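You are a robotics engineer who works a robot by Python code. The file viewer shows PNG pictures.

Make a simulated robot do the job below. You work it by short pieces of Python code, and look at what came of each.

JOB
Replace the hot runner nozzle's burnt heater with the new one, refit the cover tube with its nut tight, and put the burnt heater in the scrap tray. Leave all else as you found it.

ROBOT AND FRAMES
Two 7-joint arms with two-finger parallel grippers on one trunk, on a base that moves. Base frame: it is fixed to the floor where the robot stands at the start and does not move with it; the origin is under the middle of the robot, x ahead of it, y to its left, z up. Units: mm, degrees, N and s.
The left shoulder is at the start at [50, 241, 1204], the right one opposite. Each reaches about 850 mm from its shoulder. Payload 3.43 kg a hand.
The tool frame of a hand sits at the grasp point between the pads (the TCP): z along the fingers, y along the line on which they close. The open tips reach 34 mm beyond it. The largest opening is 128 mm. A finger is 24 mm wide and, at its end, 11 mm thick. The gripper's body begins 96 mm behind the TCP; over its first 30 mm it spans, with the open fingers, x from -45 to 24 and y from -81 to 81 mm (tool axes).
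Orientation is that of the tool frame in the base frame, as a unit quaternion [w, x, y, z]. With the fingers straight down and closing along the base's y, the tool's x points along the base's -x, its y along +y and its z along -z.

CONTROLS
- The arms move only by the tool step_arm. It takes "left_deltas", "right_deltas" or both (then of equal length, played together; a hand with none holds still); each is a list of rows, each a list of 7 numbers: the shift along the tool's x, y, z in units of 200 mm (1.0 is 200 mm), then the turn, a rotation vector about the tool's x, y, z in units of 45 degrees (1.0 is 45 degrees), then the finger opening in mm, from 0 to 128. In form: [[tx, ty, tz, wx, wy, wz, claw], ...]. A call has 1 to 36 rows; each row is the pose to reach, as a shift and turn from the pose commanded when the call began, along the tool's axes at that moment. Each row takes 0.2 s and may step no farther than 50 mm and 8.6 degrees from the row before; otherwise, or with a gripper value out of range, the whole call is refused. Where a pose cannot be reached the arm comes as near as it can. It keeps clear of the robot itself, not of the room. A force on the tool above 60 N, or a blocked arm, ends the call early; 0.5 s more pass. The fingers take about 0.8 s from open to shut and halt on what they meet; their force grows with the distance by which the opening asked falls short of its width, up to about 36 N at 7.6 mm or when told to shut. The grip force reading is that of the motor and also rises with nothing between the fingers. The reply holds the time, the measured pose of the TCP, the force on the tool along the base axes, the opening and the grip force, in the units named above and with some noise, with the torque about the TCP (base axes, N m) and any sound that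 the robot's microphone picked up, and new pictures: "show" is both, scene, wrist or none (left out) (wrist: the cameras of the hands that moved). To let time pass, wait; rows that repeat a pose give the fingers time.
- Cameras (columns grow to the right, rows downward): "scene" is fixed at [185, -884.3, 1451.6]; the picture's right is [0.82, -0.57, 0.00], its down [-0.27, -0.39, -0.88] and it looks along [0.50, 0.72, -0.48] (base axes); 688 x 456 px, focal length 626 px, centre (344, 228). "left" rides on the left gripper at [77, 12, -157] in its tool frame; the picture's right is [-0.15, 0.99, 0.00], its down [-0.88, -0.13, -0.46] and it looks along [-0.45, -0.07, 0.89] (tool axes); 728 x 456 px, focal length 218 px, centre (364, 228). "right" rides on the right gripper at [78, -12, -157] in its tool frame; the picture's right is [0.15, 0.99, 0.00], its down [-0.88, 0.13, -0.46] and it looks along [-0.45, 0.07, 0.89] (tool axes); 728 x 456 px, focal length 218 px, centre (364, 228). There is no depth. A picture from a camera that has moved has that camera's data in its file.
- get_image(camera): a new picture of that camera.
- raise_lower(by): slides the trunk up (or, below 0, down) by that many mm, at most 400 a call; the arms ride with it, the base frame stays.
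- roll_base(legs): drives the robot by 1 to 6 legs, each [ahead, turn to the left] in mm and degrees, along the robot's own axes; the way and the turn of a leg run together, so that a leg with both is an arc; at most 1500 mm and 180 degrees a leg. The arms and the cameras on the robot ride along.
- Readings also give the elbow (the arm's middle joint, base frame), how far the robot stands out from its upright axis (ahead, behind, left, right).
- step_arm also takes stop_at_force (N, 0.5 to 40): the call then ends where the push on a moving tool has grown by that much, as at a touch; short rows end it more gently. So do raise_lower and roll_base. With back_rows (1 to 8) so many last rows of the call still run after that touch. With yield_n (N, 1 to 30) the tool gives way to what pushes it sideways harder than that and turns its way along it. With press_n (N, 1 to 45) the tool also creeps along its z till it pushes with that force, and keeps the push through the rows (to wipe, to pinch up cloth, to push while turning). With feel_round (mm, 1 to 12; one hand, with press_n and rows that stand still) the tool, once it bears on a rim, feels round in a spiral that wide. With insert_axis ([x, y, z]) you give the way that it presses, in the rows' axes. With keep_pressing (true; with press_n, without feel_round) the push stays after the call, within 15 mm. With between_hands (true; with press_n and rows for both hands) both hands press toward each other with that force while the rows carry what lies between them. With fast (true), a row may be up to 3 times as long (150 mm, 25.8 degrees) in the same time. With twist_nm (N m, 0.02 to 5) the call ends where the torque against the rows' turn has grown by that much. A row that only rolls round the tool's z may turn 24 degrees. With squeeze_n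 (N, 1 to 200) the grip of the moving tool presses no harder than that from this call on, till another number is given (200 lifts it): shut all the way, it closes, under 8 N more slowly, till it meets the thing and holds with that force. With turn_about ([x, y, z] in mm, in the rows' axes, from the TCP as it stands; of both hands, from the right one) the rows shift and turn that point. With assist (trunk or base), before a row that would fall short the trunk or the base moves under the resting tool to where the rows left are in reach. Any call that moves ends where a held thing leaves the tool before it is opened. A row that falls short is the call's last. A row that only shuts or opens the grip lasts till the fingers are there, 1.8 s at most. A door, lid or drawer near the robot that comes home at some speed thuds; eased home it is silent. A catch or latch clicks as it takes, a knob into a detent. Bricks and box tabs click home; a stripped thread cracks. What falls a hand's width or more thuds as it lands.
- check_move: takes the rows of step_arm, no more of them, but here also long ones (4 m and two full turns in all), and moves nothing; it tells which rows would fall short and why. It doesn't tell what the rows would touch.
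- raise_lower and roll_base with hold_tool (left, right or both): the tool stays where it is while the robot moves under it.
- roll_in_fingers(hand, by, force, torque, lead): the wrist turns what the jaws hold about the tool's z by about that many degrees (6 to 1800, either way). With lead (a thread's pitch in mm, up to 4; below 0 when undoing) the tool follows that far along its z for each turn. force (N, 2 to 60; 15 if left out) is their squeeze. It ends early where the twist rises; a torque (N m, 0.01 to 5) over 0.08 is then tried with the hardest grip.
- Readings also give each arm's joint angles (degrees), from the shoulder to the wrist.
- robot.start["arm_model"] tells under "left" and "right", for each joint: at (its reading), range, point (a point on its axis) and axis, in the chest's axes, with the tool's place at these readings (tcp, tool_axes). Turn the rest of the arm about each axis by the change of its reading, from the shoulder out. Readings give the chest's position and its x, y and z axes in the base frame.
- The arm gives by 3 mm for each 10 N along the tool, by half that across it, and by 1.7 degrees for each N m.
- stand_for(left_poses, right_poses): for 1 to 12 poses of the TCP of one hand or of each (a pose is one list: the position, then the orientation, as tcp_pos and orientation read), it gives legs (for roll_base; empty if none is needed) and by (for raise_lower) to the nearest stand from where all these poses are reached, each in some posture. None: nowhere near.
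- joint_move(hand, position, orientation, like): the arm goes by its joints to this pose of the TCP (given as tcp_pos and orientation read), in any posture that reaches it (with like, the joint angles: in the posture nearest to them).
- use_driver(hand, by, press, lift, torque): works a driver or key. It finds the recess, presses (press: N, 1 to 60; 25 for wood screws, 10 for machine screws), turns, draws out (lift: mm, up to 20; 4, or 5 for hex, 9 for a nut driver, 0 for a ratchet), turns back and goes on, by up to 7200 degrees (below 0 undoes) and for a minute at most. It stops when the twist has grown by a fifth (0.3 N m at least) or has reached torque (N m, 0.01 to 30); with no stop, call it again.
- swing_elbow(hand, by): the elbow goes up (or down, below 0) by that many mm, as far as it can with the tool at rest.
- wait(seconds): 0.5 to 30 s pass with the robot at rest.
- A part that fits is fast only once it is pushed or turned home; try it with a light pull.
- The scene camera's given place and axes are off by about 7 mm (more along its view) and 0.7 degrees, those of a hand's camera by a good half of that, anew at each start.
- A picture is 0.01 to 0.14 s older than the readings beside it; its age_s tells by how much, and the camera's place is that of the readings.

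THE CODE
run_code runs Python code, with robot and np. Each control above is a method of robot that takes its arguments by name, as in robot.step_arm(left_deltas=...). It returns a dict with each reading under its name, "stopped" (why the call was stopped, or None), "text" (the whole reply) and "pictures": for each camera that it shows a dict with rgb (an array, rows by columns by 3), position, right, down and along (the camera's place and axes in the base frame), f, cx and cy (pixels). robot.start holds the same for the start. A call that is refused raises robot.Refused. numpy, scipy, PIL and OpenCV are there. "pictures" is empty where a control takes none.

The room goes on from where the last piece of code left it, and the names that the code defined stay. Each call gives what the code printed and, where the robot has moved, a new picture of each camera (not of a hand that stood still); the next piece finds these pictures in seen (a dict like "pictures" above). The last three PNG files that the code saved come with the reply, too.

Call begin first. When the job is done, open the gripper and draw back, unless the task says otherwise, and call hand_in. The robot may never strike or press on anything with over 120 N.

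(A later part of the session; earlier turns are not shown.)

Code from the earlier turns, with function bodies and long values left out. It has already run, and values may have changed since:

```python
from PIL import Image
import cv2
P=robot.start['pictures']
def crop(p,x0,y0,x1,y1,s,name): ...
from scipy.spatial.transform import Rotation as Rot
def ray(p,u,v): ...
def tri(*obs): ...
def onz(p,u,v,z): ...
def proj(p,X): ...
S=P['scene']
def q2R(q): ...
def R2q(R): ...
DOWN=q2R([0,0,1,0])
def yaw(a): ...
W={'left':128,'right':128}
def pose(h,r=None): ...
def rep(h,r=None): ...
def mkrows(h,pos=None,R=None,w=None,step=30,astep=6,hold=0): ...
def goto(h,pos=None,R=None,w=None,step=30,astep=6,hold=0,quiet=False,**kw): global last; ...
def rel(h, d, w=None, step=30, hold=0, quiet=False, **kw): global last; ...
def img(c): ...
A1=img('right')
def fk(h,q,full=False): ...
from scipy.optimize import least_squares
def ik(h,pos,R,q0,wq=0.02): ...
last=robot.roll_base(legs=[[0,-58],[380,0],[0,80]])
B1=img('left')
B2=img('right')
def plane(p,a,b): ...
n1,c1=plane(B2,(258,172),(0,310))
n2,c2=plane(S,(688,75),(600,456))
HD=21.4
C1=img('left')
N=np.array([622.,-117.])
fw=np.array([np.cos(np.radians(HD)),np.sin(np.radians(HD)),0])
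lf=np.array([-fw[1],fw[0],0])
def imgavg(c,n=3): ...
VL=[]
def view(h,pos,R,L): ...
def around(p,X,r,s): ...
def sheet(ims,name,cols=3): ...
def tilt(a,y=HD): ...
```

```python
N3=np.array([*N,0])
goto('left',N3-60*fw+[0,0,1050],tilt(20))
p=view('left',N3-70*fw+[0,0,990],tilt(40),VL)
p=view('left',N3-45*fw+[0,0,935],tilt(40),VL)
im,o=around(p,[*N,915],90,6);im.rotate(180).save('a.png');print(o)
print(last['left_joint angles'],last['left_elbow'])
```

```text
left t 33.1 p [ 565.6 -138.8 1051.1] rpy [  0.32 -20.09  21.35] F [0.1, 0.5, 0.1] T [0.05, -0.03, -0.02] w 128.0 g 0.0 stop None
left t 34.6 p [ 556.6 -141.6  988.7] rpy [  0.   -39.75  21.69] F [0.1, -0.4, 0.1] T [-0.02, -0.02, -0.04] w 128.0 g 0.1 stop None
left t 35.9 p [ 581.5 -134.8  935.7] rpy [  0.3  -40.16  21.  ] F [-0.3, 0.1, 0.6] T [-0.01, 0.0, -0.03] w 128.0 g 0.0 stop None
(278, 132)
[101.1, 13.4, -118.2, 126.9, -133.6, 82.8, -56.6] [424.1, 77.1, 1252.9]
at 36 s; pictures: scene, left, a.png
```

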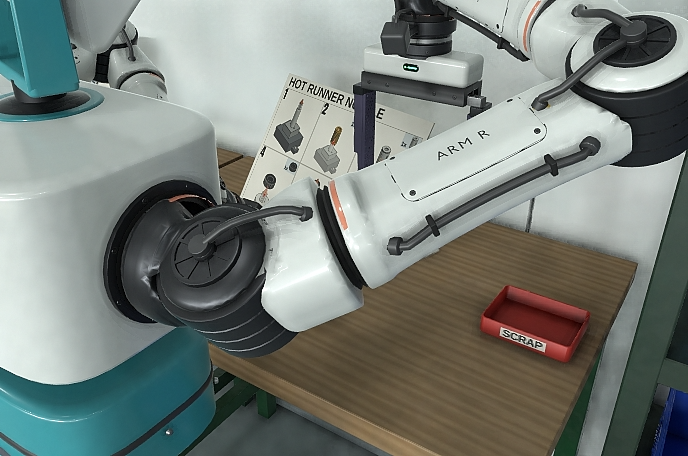

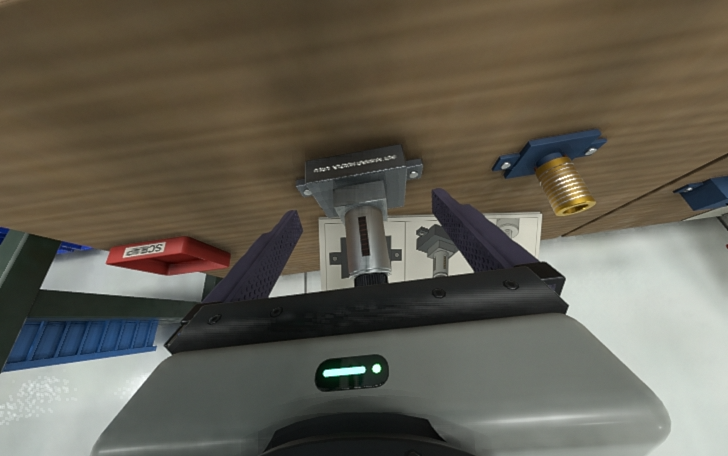

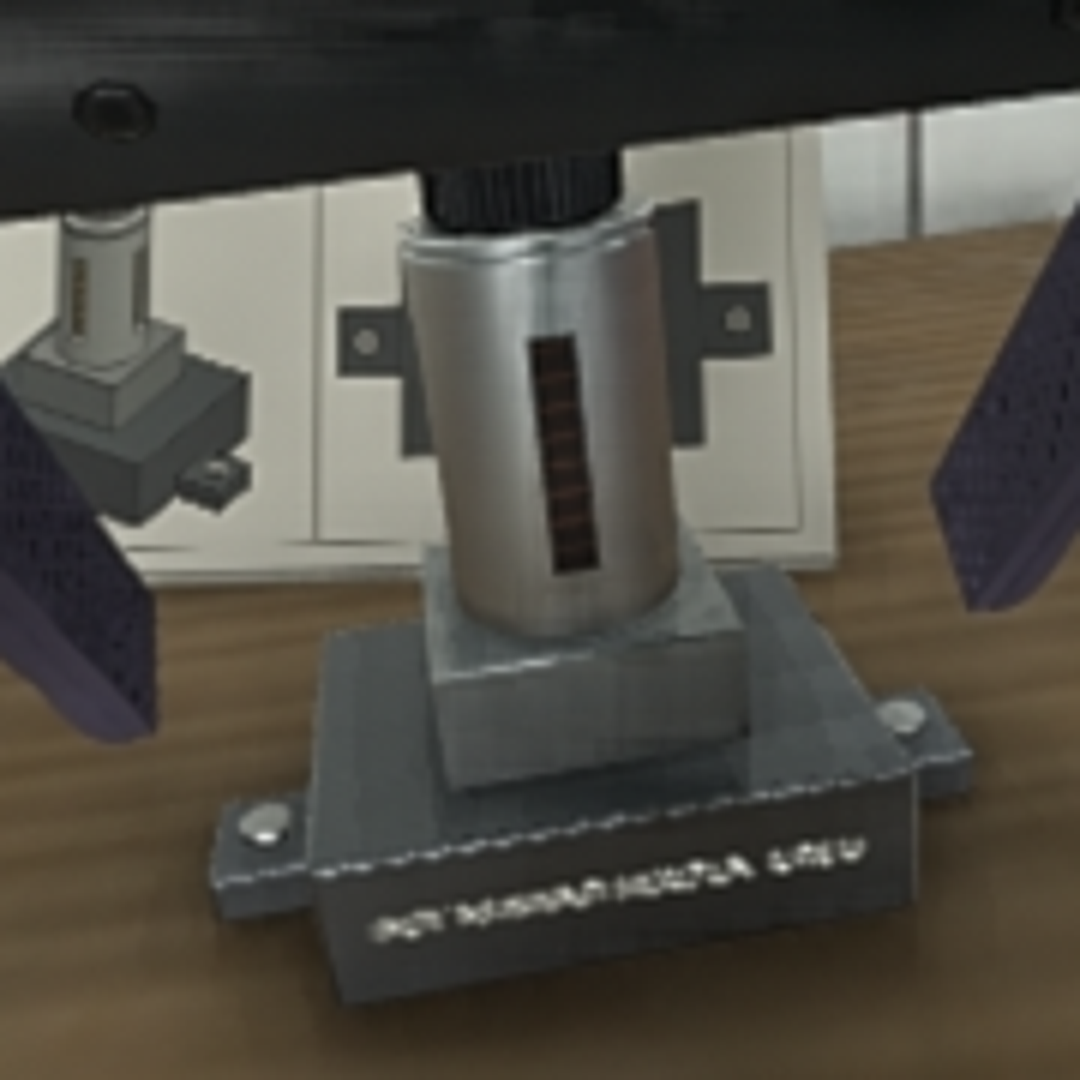

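```python
H=np.array([558.,90.]);H3=np.array([*H,0])
goto('left',N3-70*fw+[0,0,1040],tilt(40))
goto('left',H3-70*fw+[0,0,1020],tilt(20))
for a in (0,-45,50):
    view('left',[*H,990],yaw(HD+a),VL)
goto('left',[*H,1000],yaw(HD))
sheet([around(p,[*H,900],60,5)[0] for p in VL[-3:]]+[around(VL[4],[*N,945],60,5)[0]],'a.png',2)
```

```text
left t 37.3 p [ 556.5 -142.2 1040.1] rpy [ -0.01 -39.71  21.07] F [0.3, -0.1, -0.8] T [0.03, 0.0, 0.03] w 128.0 g 0.1 stop None
left t 39.5 p [ 491.    65.4 1019.2] rpy [ -0.23 -20.25  21.59] F [-0.4, 0.3, 0.0] T [-0.02, 0.01, -0.01] w 128.0 g 0.0 stop None
left t 41.1 p [559.1  89.2 988.7] rpy [ 0.11 -0.02 21.56] F [0.4, 0.7, 0.7] T [0.02, 0.0, 0.0] w 128.0 g 0.1 stop None
left t 43.1 p [555.8  90.7 990.1] rpy [  0.     0.   -18.76] F [0.2, -0.1, -0.5] T [0.02, -0.02, 0.02] w 128.0 g 0.1 stop None
left t 47.0 p [560.   89.3 989.4] rpy [ 0.16  0.03 71.45] F [0.7, -0.1, 0.4] T [0.03, -0.02, 0.02] w 128.0 g 0.1 stop None
left t 49.2 p [ 557.2   90.3 1001.8] rpy [-0.09  0.13 21.56] F [-0.1, -0.5, 0.0] T [-0.01, 0.01, 0.02] w 128.0 g 0.0 stop None
at 49 s; pictures: scene, left, a.png
```

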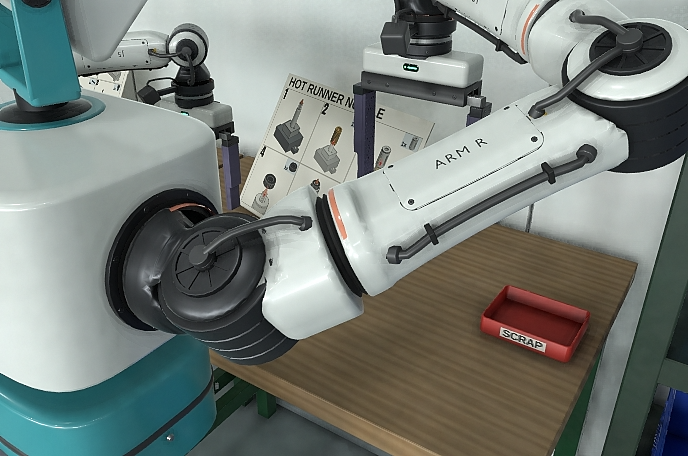

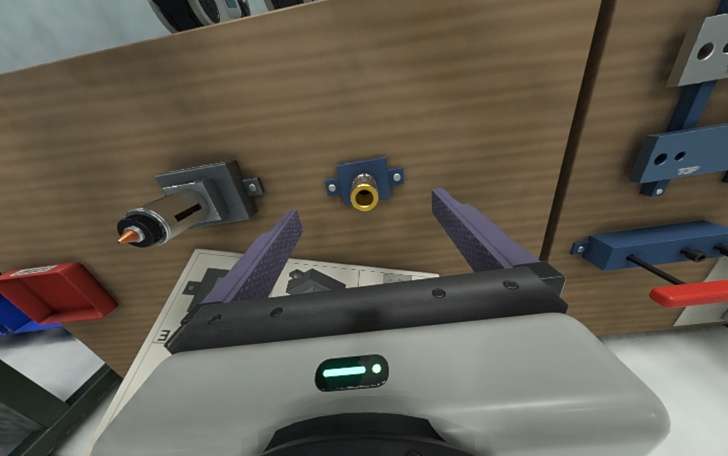

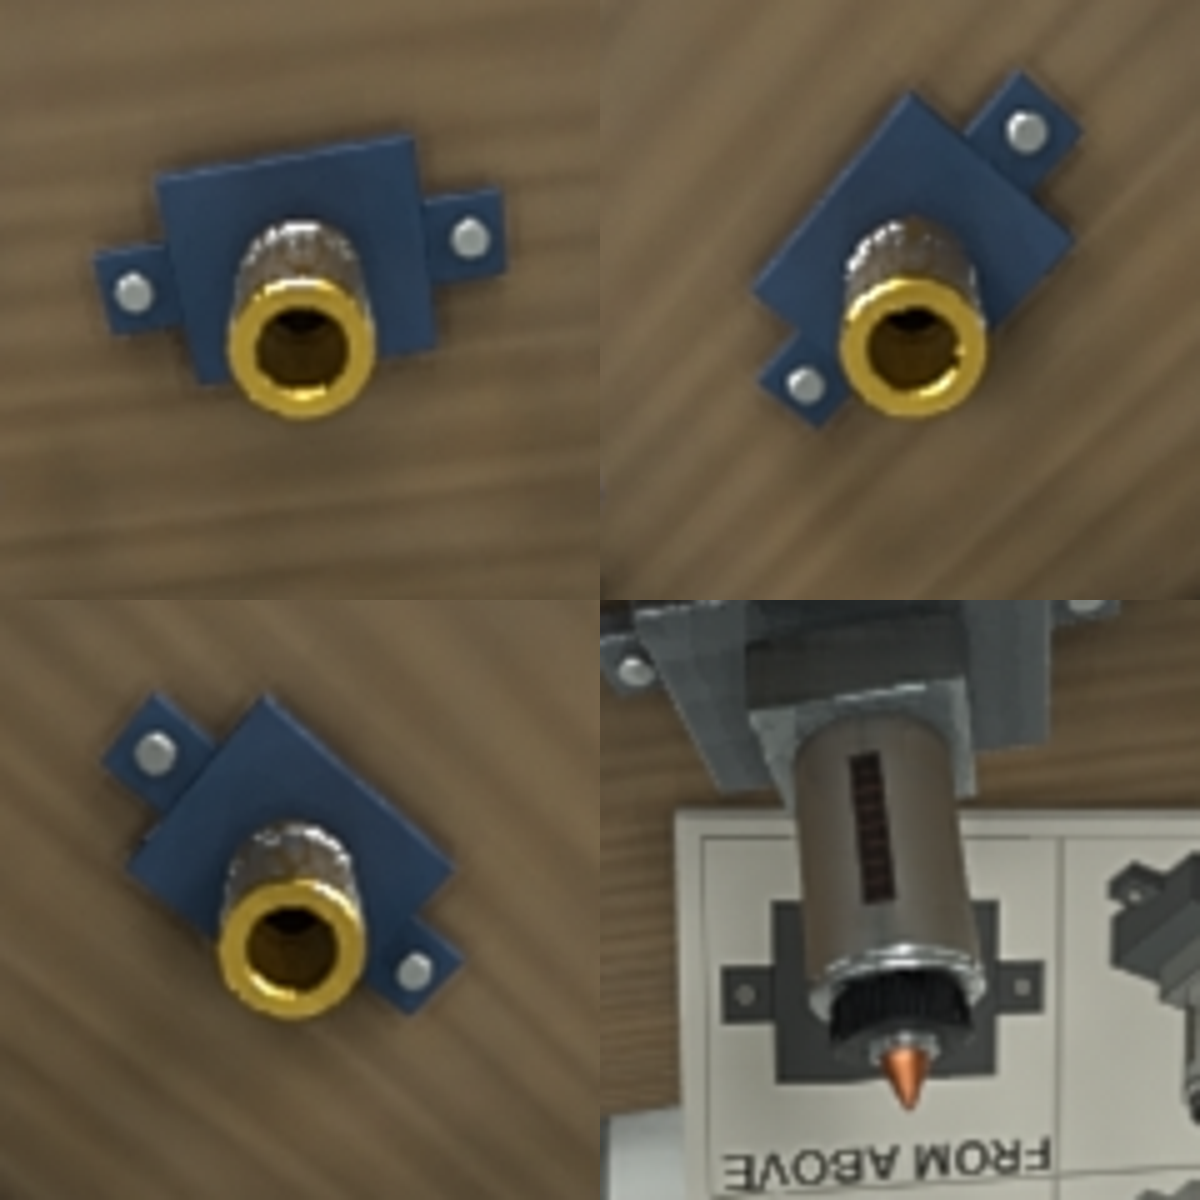

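```python
def blob(p,X,r=7):
    u,v=proj(p,X)
    if not(10<u<718 and 10<v<446):return None
    g=p['rgb'].astype(float).min(2)
    gs=cv2.GaussianBlur(g,(0,0),1.6)
    u0,v0=int(u)-r,int(v)-r;w=gs[v0:v0+2*r+1,u0:u0+2*r+1]
    j,i=np.unravel_index(w.argmax(),w.shape);ui,vi=u0+i,v0+j
    w=g[vi-5:vi+6,ui-5:ui+6];bg=np.median(w);top=np.percentile(w,93)
    if top-bg<25:return None
    m=np.clip((w-bg)/(top-bg)-0.3,0,0.4);yy,xx=np.mgrid[-5:6,-5:6]
    m=m*((xx**2+yy**2)<=25)
    return ui+0.5+(m*xx).sum()/m.sum(),vi+0.5+(m*yy).sum()/m.sum()
F0={'nR':N3-63*lf+[0,0,860],'nL':N3+63*lf+[0,0,860],'hR':H3-46*lf+[0,0,856],'hL':H3+46*lf+[0,0,856]}
obs=[]
for i,p in enumerate(VL):
    for k,X in F0.items():
        b=blob(p,X)
        if b: obs.append((i,k,*b))
def man(i,k,X,x,y):
    o=around(VL[i],X,60,5)[1];obs.append((i,k,o[0]+(x%600)/5,o[1]+(y%600)/5))
for i,(x,y) in enumerate([(287,343),(889,357),(287,933),(889,920)]):man(i,'collar',[*N,960],x,y)
for i,(x,y) in zip((6,7,8),[(302,348),(913,347),(292,948)]):man(i,'htop',[*H,900],x,y)
man(0,'card',[*N,960],120,478);man(1,'card',[*N,960],958,525);man(4,'card',[*N,945],675,810)
man(4,'collar',[*N,945],905,1051)
F0.update(collar=N3+[0,0,977],htop=H3+[0,0,925],card=np.array([730,-160,848.]))
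def corr(p,c):
    q=dict(p);M=np.array([p['right'],p['down'],p['along']]).T
    q['position']=p['position']+M@c[:3];M2=M@Rot.from_rotvec(np.radians(c[3:6])).as_matrix()
    q['right'],q['down'],q['along']=M2.T
    return q
def ba(V,obs,F0,fixed={}):
    keys=[k for k in F0 if k not in fixed]
    def f(x):
        c=x[:6];Q=[corr(p,c) for p in V];F=dict(zip(keys,x[6:].reshape(-1,3)));F.update(fixed)
        return np.r_[np.concatenate([proj(Q[i],F[k])-(u,v) for i,k,u,v in obs]),c[:3]/4*.3,c[3:]/.4*.3]
    s=least_squares(f,np.r_[np.zeros(6),np.concatenate([F0[k] for k in keys])],loss='cauchy',f_scale=0.5)
    res=s.fun[:-6].reshape(-1,2)
    return s.x[:6],dict(zip(keys,s.x[6:].reshape(-1,3))),res
CL,F,res=ba(VL,obs,F0)
print(CL);[print(k,v) for k,v in F.items()]
for o,r_ in zip(obs,res):print(o[:2],r_)
print((F['nR']+F['nL'])/2,(F['hR']+F['hL'])/2)
```

```text
[ 1.49  0.12 -5.34  0.29 -0.46  0.24]
nR [ 647.02 -178.67  864.28]
nL [600.13 -63.34 862.05]
hR [577.88  46.7  855.84]
hL [542.41 134.29 855.52]
collar [ 624.6  -119.72  981.1 ]
htop [561.35  91.35 919.08]
card [ 734.02 -160.86  850.84]
(0, 'nR') [-0.11  0.01]
(0, 'nL') [0.16 0.02]
(0, 'hR') [-0.26  0.43]
(0, 'hL') [-0.16  1.19]
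(1, 'nR') [-4.62 12.81]
(1, 'nL') [ 0.67 -0.18]
(1, 'hR') [ 0.73 -0.54]
(2, 'nR') [ 0.25 -0.41]
(2, 'nL') [ 0.54 -0.47]
(2, 'hR') [-0.04 -0.18]
(2, 'hL') [5.58 3.08]
(3, 'nR') [-0.76  1.42]
(3, 'nL') [-0.37 -0.22]
(3, 'hR') [0.14 0.1 ]
(4, 'nR') [0.07 1.14]
(4, 'nL') [-0.01  0.02]
(4, 'hR') [-0.06  0.23]
(4, 'hL') [0.43 0.21]
(5, 'nR') [-0.12 -0.09]
(5, 'nL') [ 0.03 -1.45]
(5, 'hR') [-0.23 -1.29]
(5, 'hL') [-0.2  -1.04]
(6, 'nR') [ 3.54 13.45]
(6, 'nL') [-0.61  0.37]
(6, 'hR') [ 0.15 -0.1 ]
(6, 'hL') [ 0.41 -0.04]
(7, 'hR') [-0.57  0.4 ]
(7, 'hL') [-0.23  0.41]
(8, 'nL') [-0.02 -0.03]
(8, 'hR') [0.43 0.07]
(8, 'hL') [ 0.38 -0.04]
(0, 'collar') [-0.03  0.71]
(1, 'collar') [ 1.38 -0.74]
(2, 'collar') [-0.13 -0.14]
(3, 'collar') [0.24 1.42]
(6, 'htop') [ 0.25 -0.02]
(7, 'htop') [-0.2  -0.01]
(8, 'htop') [-0.17  0.03]
(0, 'card') [-0.09 -0.13]
(1, 'card') [ 0.71 -0.14]
(4, 'card') [-0.16  0.11]
(4, 'collar') [-0.34  0.01]
[ 623.57 -121.01  863.16] [560.15  90.5  855.68]
at 49 s; pictures: none, as the robot has not moved
```

```python
from PIL import ImageDraw
N=np.array([624.3,-120.0]);N3=np.array([*N,0]);H=np.array([561.0,91.0]);H3=np.array([*H,0])
def overlay(p,X,r,s,circs,pts=()):
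    im,o=around(p,X,r,s);d=ImageDraw.Draw(im)
    for c,z,rad in circs:
        for a in np.radians(np.arange(0,360,10)):
            x,y=(proj(p,[c[0]+rad*np.cos(a),c[1]+rad*np.sin(a),z])-o)*s
            d.ellipse([x-1,y-1,x+1,y+1],fill=(0,255,0))
    for X_ in pts:
        x,y=(proj(p,X_)-o)*s;d.ellipse([x-2,y-2,x+2,y+2],fill=(255,0,255))
    return im
cs=[(N,900,19.5),(N,965,19.5),(N,977,15),(N,981,7)]
pts=[[*N,z] for z in (990,995,1000)]
sheet([overlay(corr(VL[i],CL),[*N,945],55,6,cs,pts) for i in (4,5,6,0)],'a.png',2)
cs=[(H,919,15),(H,919,9),(H,865,15)]
sheet([overlay(corr(VL[i],CL),[*H,890],45,6,cs) for i in (4,5,6,0)],'b.png',2)
```

```text
at 49 s; pictures: a.png, b.png
```

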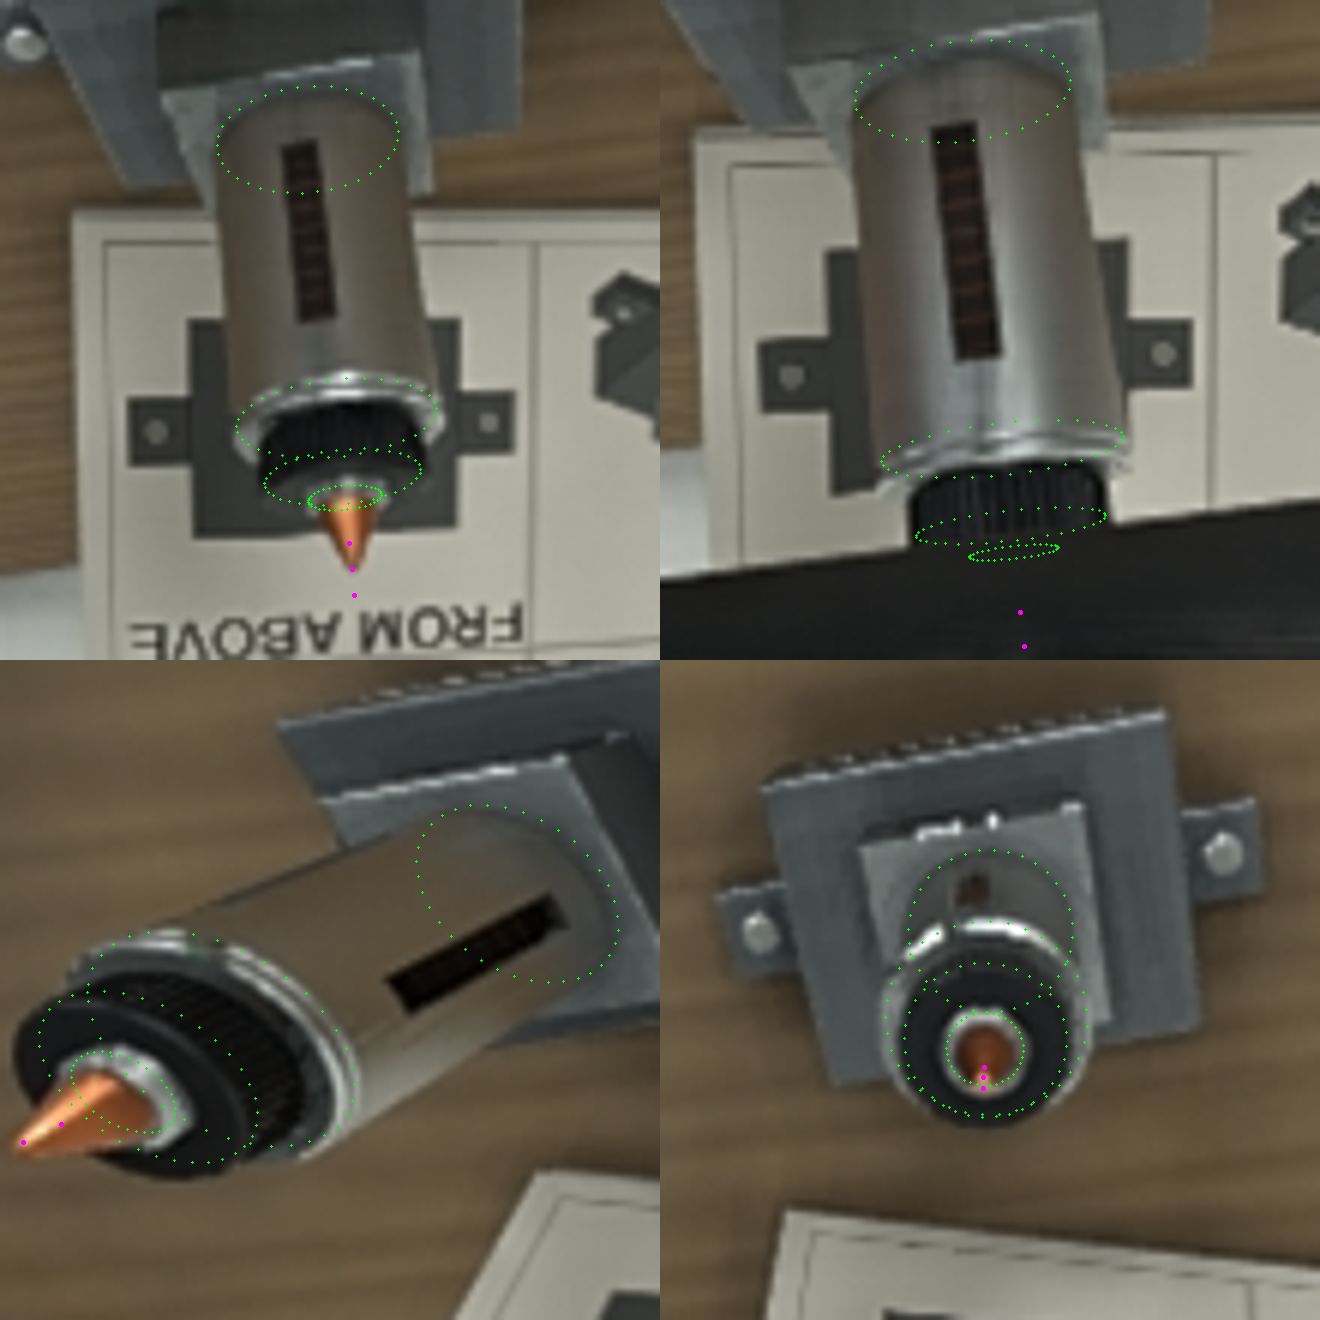

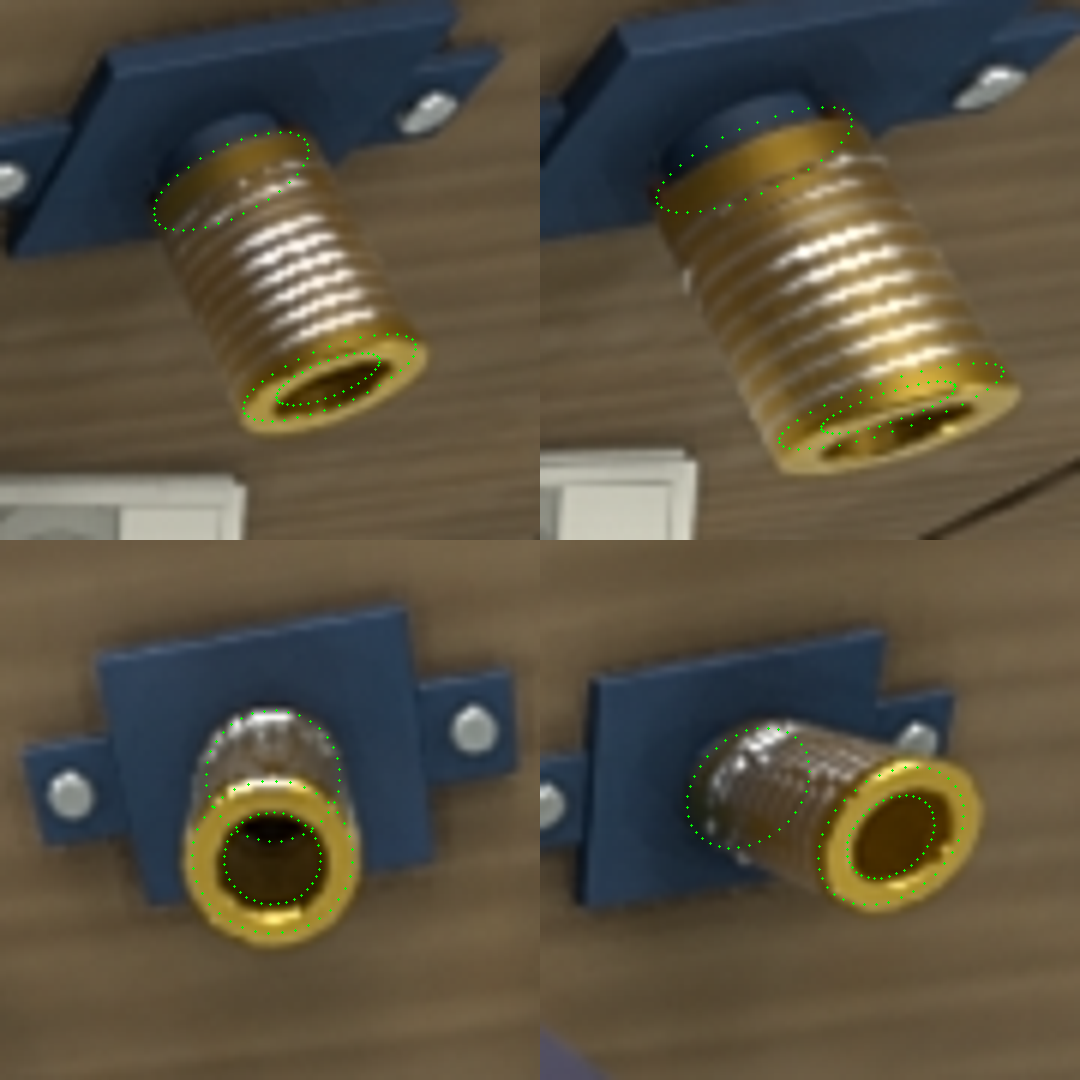

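```python
def meas(h,n=3):
    global last
    rs=[robot.wait(seconds=0.5) for _ in range(n)]
    last=dict(rs[-1])
    for hh in('left','right'):
        for k in('_tcp_pos','_contact_force','_wrist_torque'):
            last[hh+k]=np.mean([r[hh+k] for r in rs],0).round(2).tolist()
        last[hh+'_orientation']=R2q(Rot.concatenate([q2R(r[hh+'_orientation']) for r in rs]).mean())
    return rs
def fine(h,pos,R,tol=0.35,it=3,**kw):
    for i in range(it):
        meas(h,2);p,RR=pose(h)
        if np.linalg.norm(p-pos)<tol and np.degrees((RR.inv()*R).magnitude())<0.2:break
        goto(h,pos,R,hold=1,quiet=True,**kw)
    else: meas(h,2)
    rep(h)
PN=N3+140*lf-50*fw;PT=N3+300*lf-50*fw
goto('left',PN+[0,0,1000],yaw(HD),w=32)
goto('left',PN+[0,0,900],yaw(HD),hold=2)
for r in meas('left',5):rep('left',r)
fine('left',PN+[0,0,895],yaw(HD))
r=rel('left',[0,0,-20],step=1,stop_at_force=3)
print(r['text'])
meas('left');rep('left')
```

```text
left t 50.5 p [526.6  -8.7 999.3] rpy [ 0.11 -0.02 21.68] F [0.3, 0.6, -0.8] T [0.01, 0.03, 0.0] w 32.3 g 0.1 stop None
left t 51.8 p [527.4  -8.  899.2] rpy [-0.29 -0.3  21.2 ] F [0.2, -0.3, 0.0] T [-0.03, -0.06, 0.0] w 32.3 g 0.2 stop None
left t 52.3 p [527.3  -7.9 899.6] rpy [-0.29 -0.3  21.2 ] F [-0.9, 0.3, -0.2] T [0.0, -0.01, 0.0] w 32.3 g 0.0 stop None
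left t 52.8 p [527.3  -7.8 899.6] rpy [-0.29 -0.3  21.2 ] F [-0.1, 0.5, -0.4] T [0.0, -0.01, 0.0] w 32.3 g 0.0 stop None
left t 53.3 p [527.3  -7.8 899.6] rpy [-0.29 -0.3  21.2 ] F [-0.6, 0.7, -0.1] T [0.0, 0.01, -0.02] w 32.3 g 0.0 stop None
left t 53.9 p [527.3  -7.8 899.6] rpy [-0.27 -0.18 21.09] F [0.2, 0.1, 0.7] T [-0.03, 0.02, -0.01] w 32.3 g 0.1 stop None
left t 54.4 p [527.3  -7.9 899.6] rpy [-0.27 -0.18 21.09] F [-0.9, 0.1, 0.6] T [0.01, -0.01, 0.05] w 32.3 g 0.0 stop None
left t 59.9 p [528.    -9.45 895.55] rpy [ 0.11 -0.02 21.68] F [-0.1, 0.0, 0.05] T [0.01, 0.0, -0.04] w 32.3 g 0.1 stop None
left t 63.5 p [528.2  -8.8 883.5] rpy [ 0.11 -0.02 21.68] F [-0.6, 0.2, -0.5] T [0.0, -0.03, 0.0] w 32.3 g 0.1 stop stopped in row 15 (left hand): the force on the tool changed by as much as was asked; the commanded pose now lies on the row's line, as far along as the tool got
time: 63.5
left_tcp_pos: [528.2, -8.8, 883.5]
left_orientation: [0.0, -0.188, 0.982, 0.001]
left_contact_force: [-0.6, 0.2, -0.5]
left_wrist_torque: [0.0, -0.03, 0.0]
left_width: 32.3
left_grip_force: 0.1
left_joint angles: [86.7, 44.2, -99.8, 110.9, -96.6, 79.6, -112.0]
left_elbow: [311.0, 190.3, 1178.5]
right_tcp_pos: [650.1, -367.2, 1159.5]
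right_orientation: [0.002, -0.186, 0.983, 0.0]
right_contact_force: [0.0, -0.9, -0.3]
right_wrist_torque: [0.02, -0.03, 0.05]
right_width: 128.2
right_grip_force: 0.1
right_joint angles: [126.2, 44.9, -97.8, 104.2, -60.8, 100.9, -119.7]
right_elbow: [589.6, -652.3, 1328.9]
left joints allow a turn about the tool's z of: [60.0, -280.0]
trunk travel left (down, up): [-365.0, 36.0]
robot x, y, heading: [204.9, -325.5, 21.4]
stands out: [461.0, 280.0, 506.0, 510.0]
chest position: [205.7, -326.7, 1193.1]
chest axes: [[0.9317, 0.3632, 0.0001], [-0.3632, 0.9317, 0.0], [0.0, 0.0, 1.0]]
stopped in row 15 (left hand): the force on the tool changed by as much as was asked; the commanded pose now lies on the row's line, as far along as the tool got
left t 65.0 p [528.2   -8.87 883.5 ] rpy [ 0.11 -0.02 21.68] F [0.03, 0.3, 0.33] T [0.0, 0.01, 0.0] w 32.3 g 0.0 stop None
at 65 s; pictures: scene, left
```

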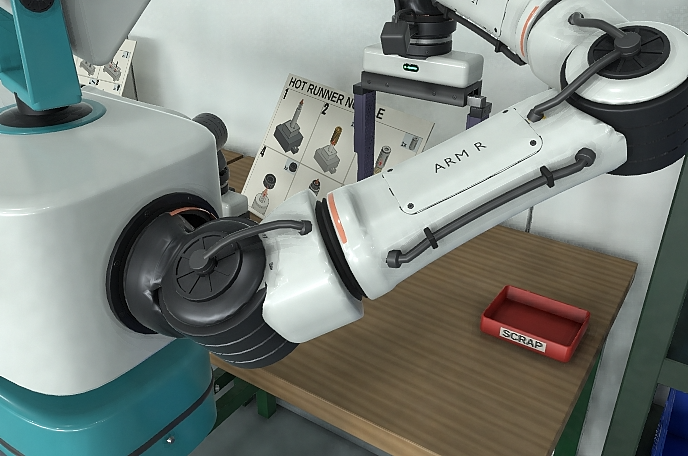

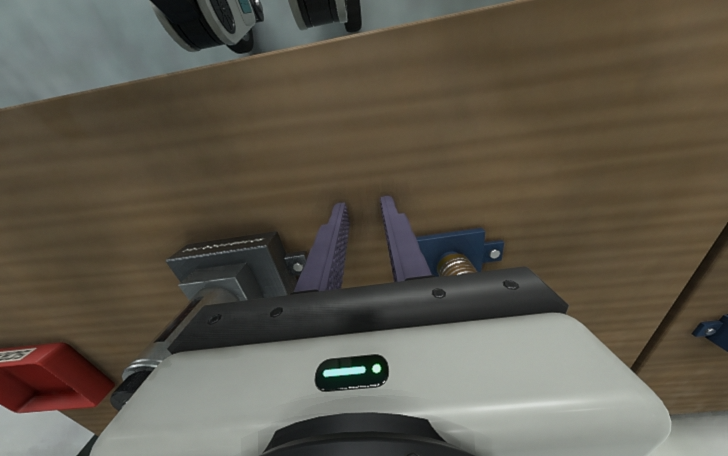

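```python
ZT=883.3
rel('left',[0,0,170],w=50)
goto('left',[*N,1050],yaw(HD),hold=1)
fine('left',np.array([*N,1025]),yaw(HD),tol=0.7)
rel('left',[0,0,-22],step=3,stop_at_force=4)
meas('left');rep('left')
p=corr(imgavg('left'),CL)
overlay(p,[*N,975],60,7,[(N,979,16),(N,967,20)]).save('a.png')
```

```text
left t 66.6 p [ 526.1   -8.8 1054.6] rpy [-0.27 -0.18 21.32] F [-0.6, 0.8, 0.8] T [-0.02, 0.04, 0.0] w 50.4 g 0.0 stop None
left t 68.2 p [ 623.8 -119.8 1047.6] rpy [ 0.02  0.11 21.56] F [1.0, 0.3, -0.2] T [0.02, 0.01, 0.0] w 50.4 g 0.1 stop None
left t 74.0 p [ 627.15 -120.4  1026.3 ] rpy [-0.36 -0.05 21.43] F [0.2, -0.35, 0.05] T [0.0, 0.0, 0.02] w 50.4 g 0.0 stop None
left t 75.9 p [ 625.9 -120.4 1002.4] rpy [-0.36 -0.05 21.56] F [0.4, 0.0, -0.4] T [0.0, 0.0, 0.0] w 50.4 g 0.1 stop None
left t 77.5 p [ 625.7  -120.43 1002.47] rpy [-0.34  0.06 21.43] F [0.33, -0.3, 0.23] T [0.01, -0.01, -0.02] w 50.4 g 0.1 stop None
at 77 s; pictures: scene, left, a.png
```

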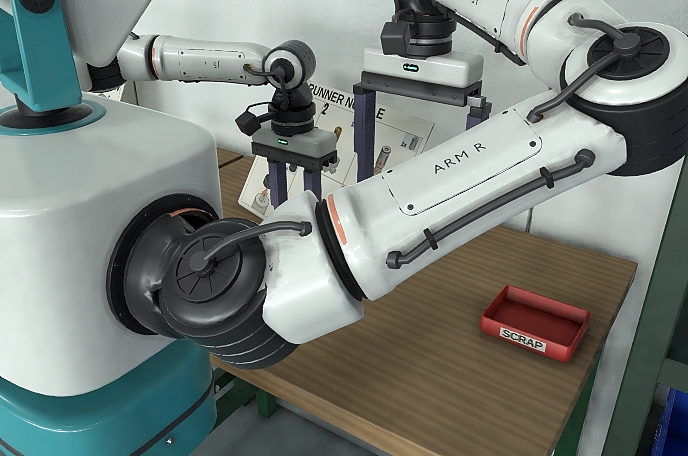

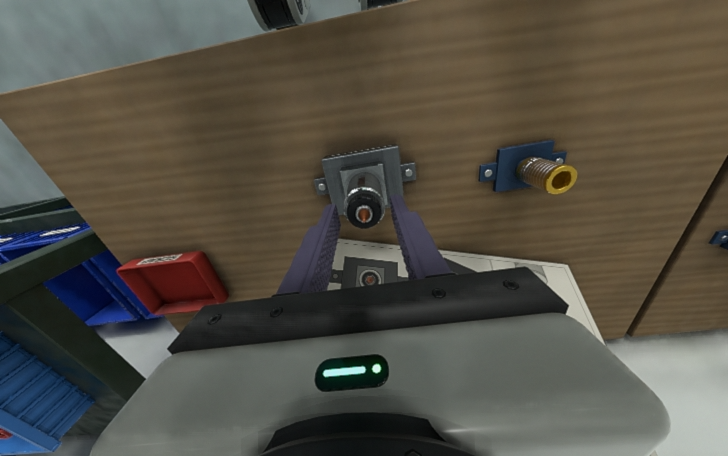

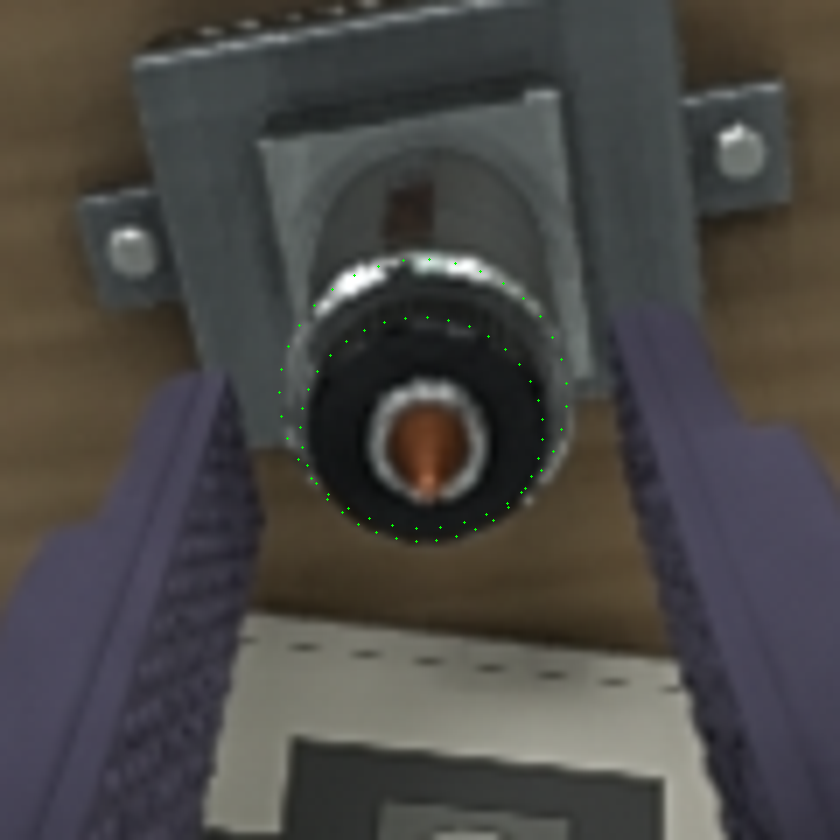

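```python
def grip(h,w,sq=None,n=2):
    global last
    W[h]=w;kw={} if sq is None else {'squeeze_n':sq}
    last=robot.step_arm(**{h+'_deltas':[[0,0,0,0,0,0,w]]*n},**kw)
    meas(h,2);rep(h)
def loc(h):
    p,R=pose(h);print('   tool F',R.inv().apply(last[h+'_contact_force']),'T',R.inv().apply(last[h+'_wrist_torque']))
def nudge(h,pos,R,gain=0.6,it=5,tol=0.4):
    for i in range(it):
        p,RR=pose(h);e=np.array(pos)-p;er=(RR.inv()*R).as_rotvec(degrees=True)
        if np.linalg.norm(e)<tol and np.linalg.norm(er)<0.25:break
        goto(h,p+gain*e,RR*Rot.from_rotvec(er*gain,degrees=True),hold=1,quiet=True);meas(h,1)
        print('   err',np.array(pos)-pose(h)[0],(pose(h)[1].inv()*R).as_rotvec(degrees=True))
    rep(h)
nudge('left',[624.6,-120,1003],yaw(HD))
grip('left',0,10);loc('left')
```

```text
err [-1.2 -0.1 -0.8] [ 0.02 -0.11  0.03]
   err [ 0.1  0.4 -1.7] [ 0.04 -0.23  0.16]
   err [-0.2 -0.5  0.3] [-0.47  0.03 -0.08]
   err [-0.5 -0.6  0.4] [0.3  0.29 0.03]
   err [-0.3 -0.3  0.3] [ 0.13 -0.09  0.03]
left t 83.0 p [ 624.9 -119.7 1002.7] rpy [ 0.13  0.09 21.43] F [-0.3, 0.5, 0.3] T [0.02, 0.02, 0.02] w 50.4 g 0.0 stop None
left t 85.6 p [ 625.1 -121.4 1002. ] rpy [ 0.    0.   21.43] F [-0.3, -0.9, 0.35] T [-0.04, -0.02, 0.0] w 40.8 g 8.4 stop None
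   tool F [ 0.61 -0.73 -0.35] T [ 0.04 -0.    0.  ]
at 86 s; pictures: scene, left
```

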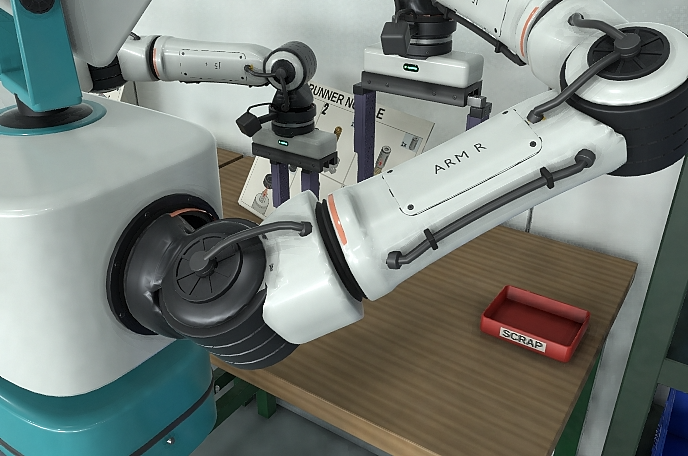

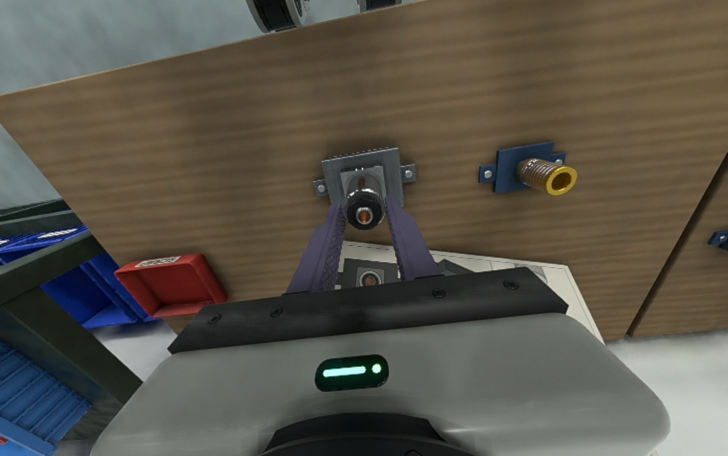

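```python
grip('left',50)
rel('left',[0.3,-1,6],step=3,hold=1)
grip('left',35.5)
rel('left',[0,0,-8],step=0.5,stop_at_force=2.5)
meas('left');rep('left')
```

```text
left t 87.7 p [ 625.1 -121.4 1002. ] rpy [ 0.    0.   21.43] F [0.05, 0.05, 0.15] T [0.0, 0.02, 0.01] w 49.8 g 0.0 stop None
left t 88.6 p [ 625.1 -120.9 1007.6] rpy [ 0.    0.   21.43] F [0.1, 0.1, 0.0] T [-0.01, -0.01, -0.02] w 49.8 g 0.0 stop None
left t 91.5 p [ 625.1 -120.9 1007.9] rpy [ 0.    0.   21.43] F [0.15, 0.1, -0.15] T [0.01, -0.01, 0.0] w 40.7 g 0.1 stop None
left t 95.1 p [ 625.8 -120.  1002.2] rpy [ 0.    0.   21.43] F [0.0, 0.4, 0.6] T [-0.03, 0.03, -0.01] w 36.1 g 0.2 stop stopped in row 15 (left hand): the force on the tool changed by as much as was asked; the commanded pose now lies on the row's line, as far along as the tool got
left t 96.7 p [ 625.9  -119.93 1002.3 ] rpy [ 0.    0.   21.43] F [-0.6, 0.63, 0.53] T [0.0, -0.01, 0.0] w 35.9 g 0.0 stop None
at 97 s; pictures: scene, left
```

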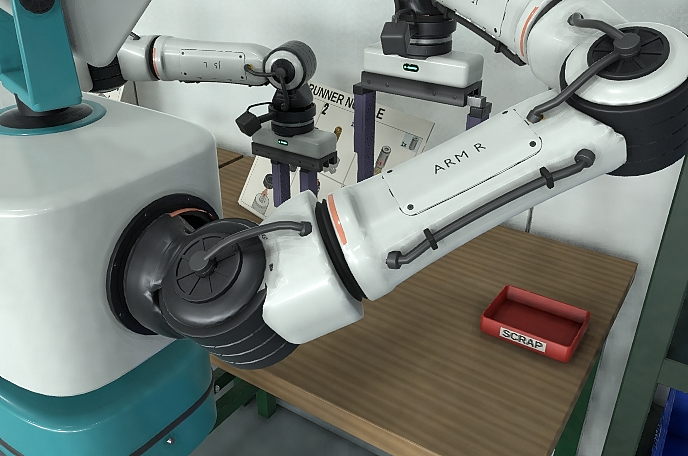

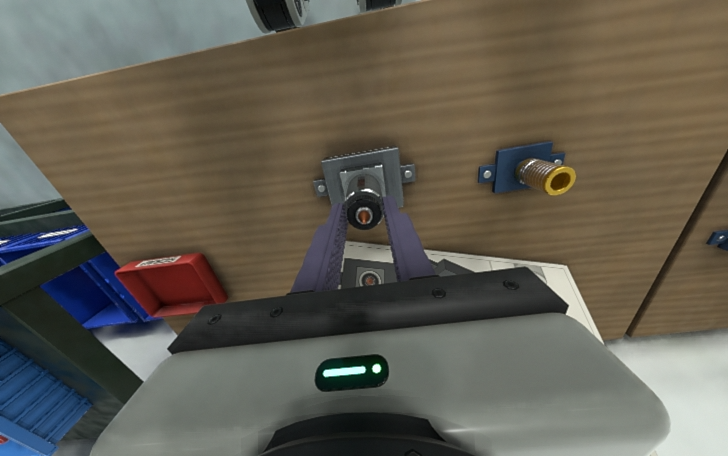

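```python
rel('left',[0,-0.5,2.2],hold=1)
meas('left',1);rep('left')
grip('left',0,20);meas('left');rep('left');loc('left')
g0=pose('left')
grip('left',46,200)
goto('left',[625,-120.5,1005],yaw(HD+90),astep=8,hold=1)
nudge('left',[625,-120.5,1004.3],yaw(HD+90),tol=0.6)
grip('left',0,20);meas('left');rep('left');loc('left')
g1=pose('left')
```

```text
left t 97.1 p [ 625.4 -121.7 1003.6] rpy [ 0.02  0.11 21.43] F [-0.4, 0.5, 0.2] T [0.02, 0.01, 0.03] w 35.9 g 0.0 stop None
left t 97.6 p [ 625.5 -121.7 1003.6] rpy [ 0.    0.   21.43] F [-0.3, -0.5, -0.2] T [0.0, 0.02, 0.02] w 35.9 g 0.0 stop None
left t 99.6 p [ 625.2 -121.2 1003.6] rpy [ 0.02  0.11 21.43] F [0.9, 3.2, 0.1] T [-0.02, -0.02, -0.02] w 30.5 g 21.2 stop None
left t 101.2 p [ 625.2 -121.2 1003.6] rpy [ 0.02  0.11 21.43] F [0.8, 2.0, -0.47] T [-0.02, -0.08, -0.04] w 30.5 g 21.5 stop None
   tool F [-1.48  1.57  0.47] T [ 0.05 -0.07  0.04]
left t 103.1 p [ 624.6  -121.95 1004.7 ] rpy [ 0.02  0.11 21.43] F [-0.75, -0.2, 0.45] T [0.0, 0.01, -0.02] w 46.0 g 0.0 stop None
left t 106.2 p [ 625.8 -119.2 1005.7] rpy [  0.03   0.16 111.44] F [-1.1, 0.4, 0.2] T [0.01, -0.01, 0.01] w 46.0 g 0.0 stop None
   err [-0.5 -1.1  0.2] [ 0.03 -0.16 -0.05]
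   err [-0.6 -1.2  0.1] [ 0.03 -0.16 -0.05]
   err [ 0.   1.2 -0.7] [ 0.03 -0.16 -0.05]
   err [1.  0.7 0.5] [ 0.03 -0.16 -0.05]
   err [-1.4  0.   0.4] [-0.12  0.22  0.04]
left t 111.4 p [ 626.4 -120.5 1003.9] rpy [ -0.12  -0.22 111.44] F [-0.5, 0.4, -0.5] T [-0.01, -0.01, 0.02] w 46.0 g 0.1 stop None
left t 113.8 p [ 623.5 -121.1 1004.1] rpy [  0.1   -0.35 111.09] F [-2.65, 0.1, 0.75] T [-0.02, 0.13, -0.03] w 30.9 g 21.5 stop None
left t 115.4 p [ 623.5 -121.1 1004.1] rpy [  0.1   -0.35 111.09] F [-3.03, -0.4, 0.0] T [0.02, 0.08, -0.07] w 30.9 g 21.3 stop None
   tool F [-0.72  2.97  0.01] T [-0.07 -0.05  0.07]
at 115 s; pictures: scene, left
```

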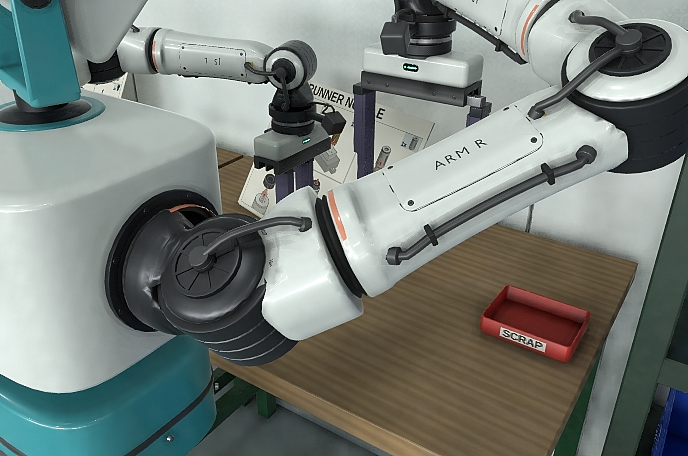

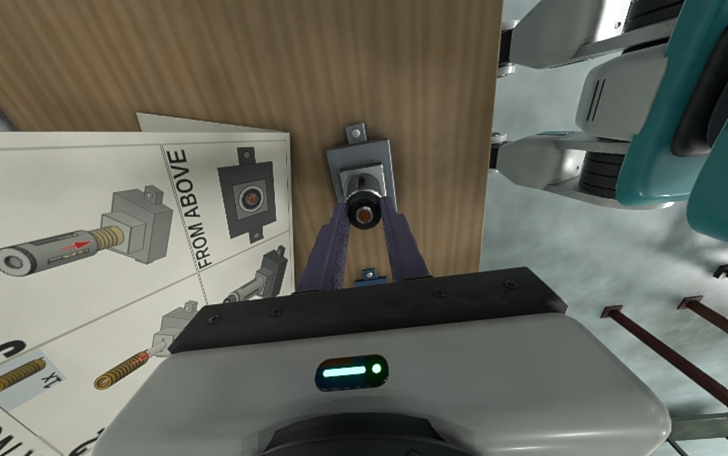

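```python
N=np.array([623.6,-121.6]);N3=np.array([*N,0])
grip('left',46,200)
rel('right',-50*lf-30*fw)
goto('left',[*N,1005],yaw(HD-30),astep=8,hold=1)
nudge('left',[*N,1004.2],yaw(HD-30),tol=0.8,gain=0.5)
grip('left',0,200);loc('left')
NUT0=corr(imgavg('left'),CL);NUT0['pose']=pose('left')
def roll(h,deg,dz=0,per=6,**kw):
    global last
    n=int(max(1,np.ceil(abs(deg)/per)))
    rows=[[0,0,dz*k/n/200,0,0,deg*k/n/45,W[h]] for k in range(1,n+1)]
    last=robot.step_arm(**{h+'_deltas':rows},**kw);rep(h);return last
for i in range(8):
    r=roll('left',-1.5)
    if 'sound' in r['text']:print(r['text'])
```

```text
left t 117.1 p [ 625.3  -121.15 1004.2 ] rpy [  0.07  -0.51 111.6 ] F [0.0, 0.1, 0.3] T [0.01, 0.0, -0.0] w 45.9 g 0.0 stop None
right t 118.0 p [ 641.  -424.1 1158.6] rpy [ 0.18 -0.27 21.43] F [0.1, 0.1, 0.2] T [0.0, 0.01, -0.01] w 128.2 g 0.0 stop None
left t 121.7 p [ 624.6 -121.5 1005.9] rpy [-0.11 -0.12 -9.06] F [-0.1, -0.2, -0.6] T [0.01, 0.02, -0.01] w 45.9 g 0.1 stop None
   err [ 0.8  0.1 -0.8] [-0.11  0.01 -0.23]
   err [ 0.7  0.2 -0.8] [-0.11  0.12  0.34]
   err [-1.1 -1.5  0.7] [-0.11  0.12  0.34]
   err [ 1.4  0.4 -0.5] [-0.22  0.13 -0.23]
   err [-0.5  0.2  0.7] [ 0.33 -0.14 -0.23]
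left t 127.2 p [ 624.1 -121.8 1003.5] rpy [ 0.33  0.14 -8.83] F [-0.1, 0.9, -0.3] T [-0.01, -0.03, 0.0] w 45.9 g 0.1 stop None
left t 129.1 p [ 624.2 -121.5 1003.4] rpy [ 0.33  0.14 -8.83] F [0.0, 0.85, 0.7] T [0.08, 0.0, -0.01] w 30.7 g 36.1 stop None
   tool F [ 0.13  0.84 -0.69] T [-0.08  0.01  0.01]
left t 129.6 p [ 624.2 -121.5 1003.4] rpy [ 0.22  0.13 -7.57] F [-0.5, 1.4, -0.1] T [0.08, -0.02, -0.14] w 30.7 g 36.0 stop None
left t 130.1 p [ 624.2 -121.5 1003.4] rpy [ 0.34  0.13 -5.84] F [0.3, -0.3, -1.0] T [0.0, 0.0, -0.13] w 30.7 g 35.5 stop None
left t 130.5 p [ 624.2 -121.5 1003.4] rpy [ 0.45  0.13 -4.36] F [0.3, 2.0, 0.6] T [0.0, -0.01, -0.12] w 30.7 g 36.3 stop None
left t 130.9 p [ 624.2 -121.6 1003.4] rpy [ 0.45  0.24 -2.98] F [-1.2, 2.0, 0.2] T [0.02, 0.02, -0.08] w 30.7 g 36.6 stop None
left t 131.3 p [ 624.3 -121.6 1003.4] rpy [ 0.34  0.35 -1.6 ] F [-1.8, 1.8, 0.4] T [-0.02, 0.02, -0.1] w 30.7 g 36.3 stop None
left t 131.8 p [ 624.2 -121.5 1003.4] rpy [ 0.23 -0.    0.34] F [-2.2, 1.8, 0.3] T [-0.02, 0.03, -0.05] w 30.7 g 36.2 stop None
left t 132.3 p [ 624.2 -121.5 1003.4] rpy [ 0.23 -0.    1.72] F [1.6, 1.0, 0.4] T [0.01, 0.01, -0.07] w 30.7 g 35.5 stop None
left t 132.7 p [ 624.2 -121.6 1003.4] rpy [0.23 0.11 3.21] F [-1.5, 3.3, 0.5] T [-0.05, -0.04, -0.06] w 30.7 g 36.5 stop None
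at 133 s; pictures: scene, right, left
```

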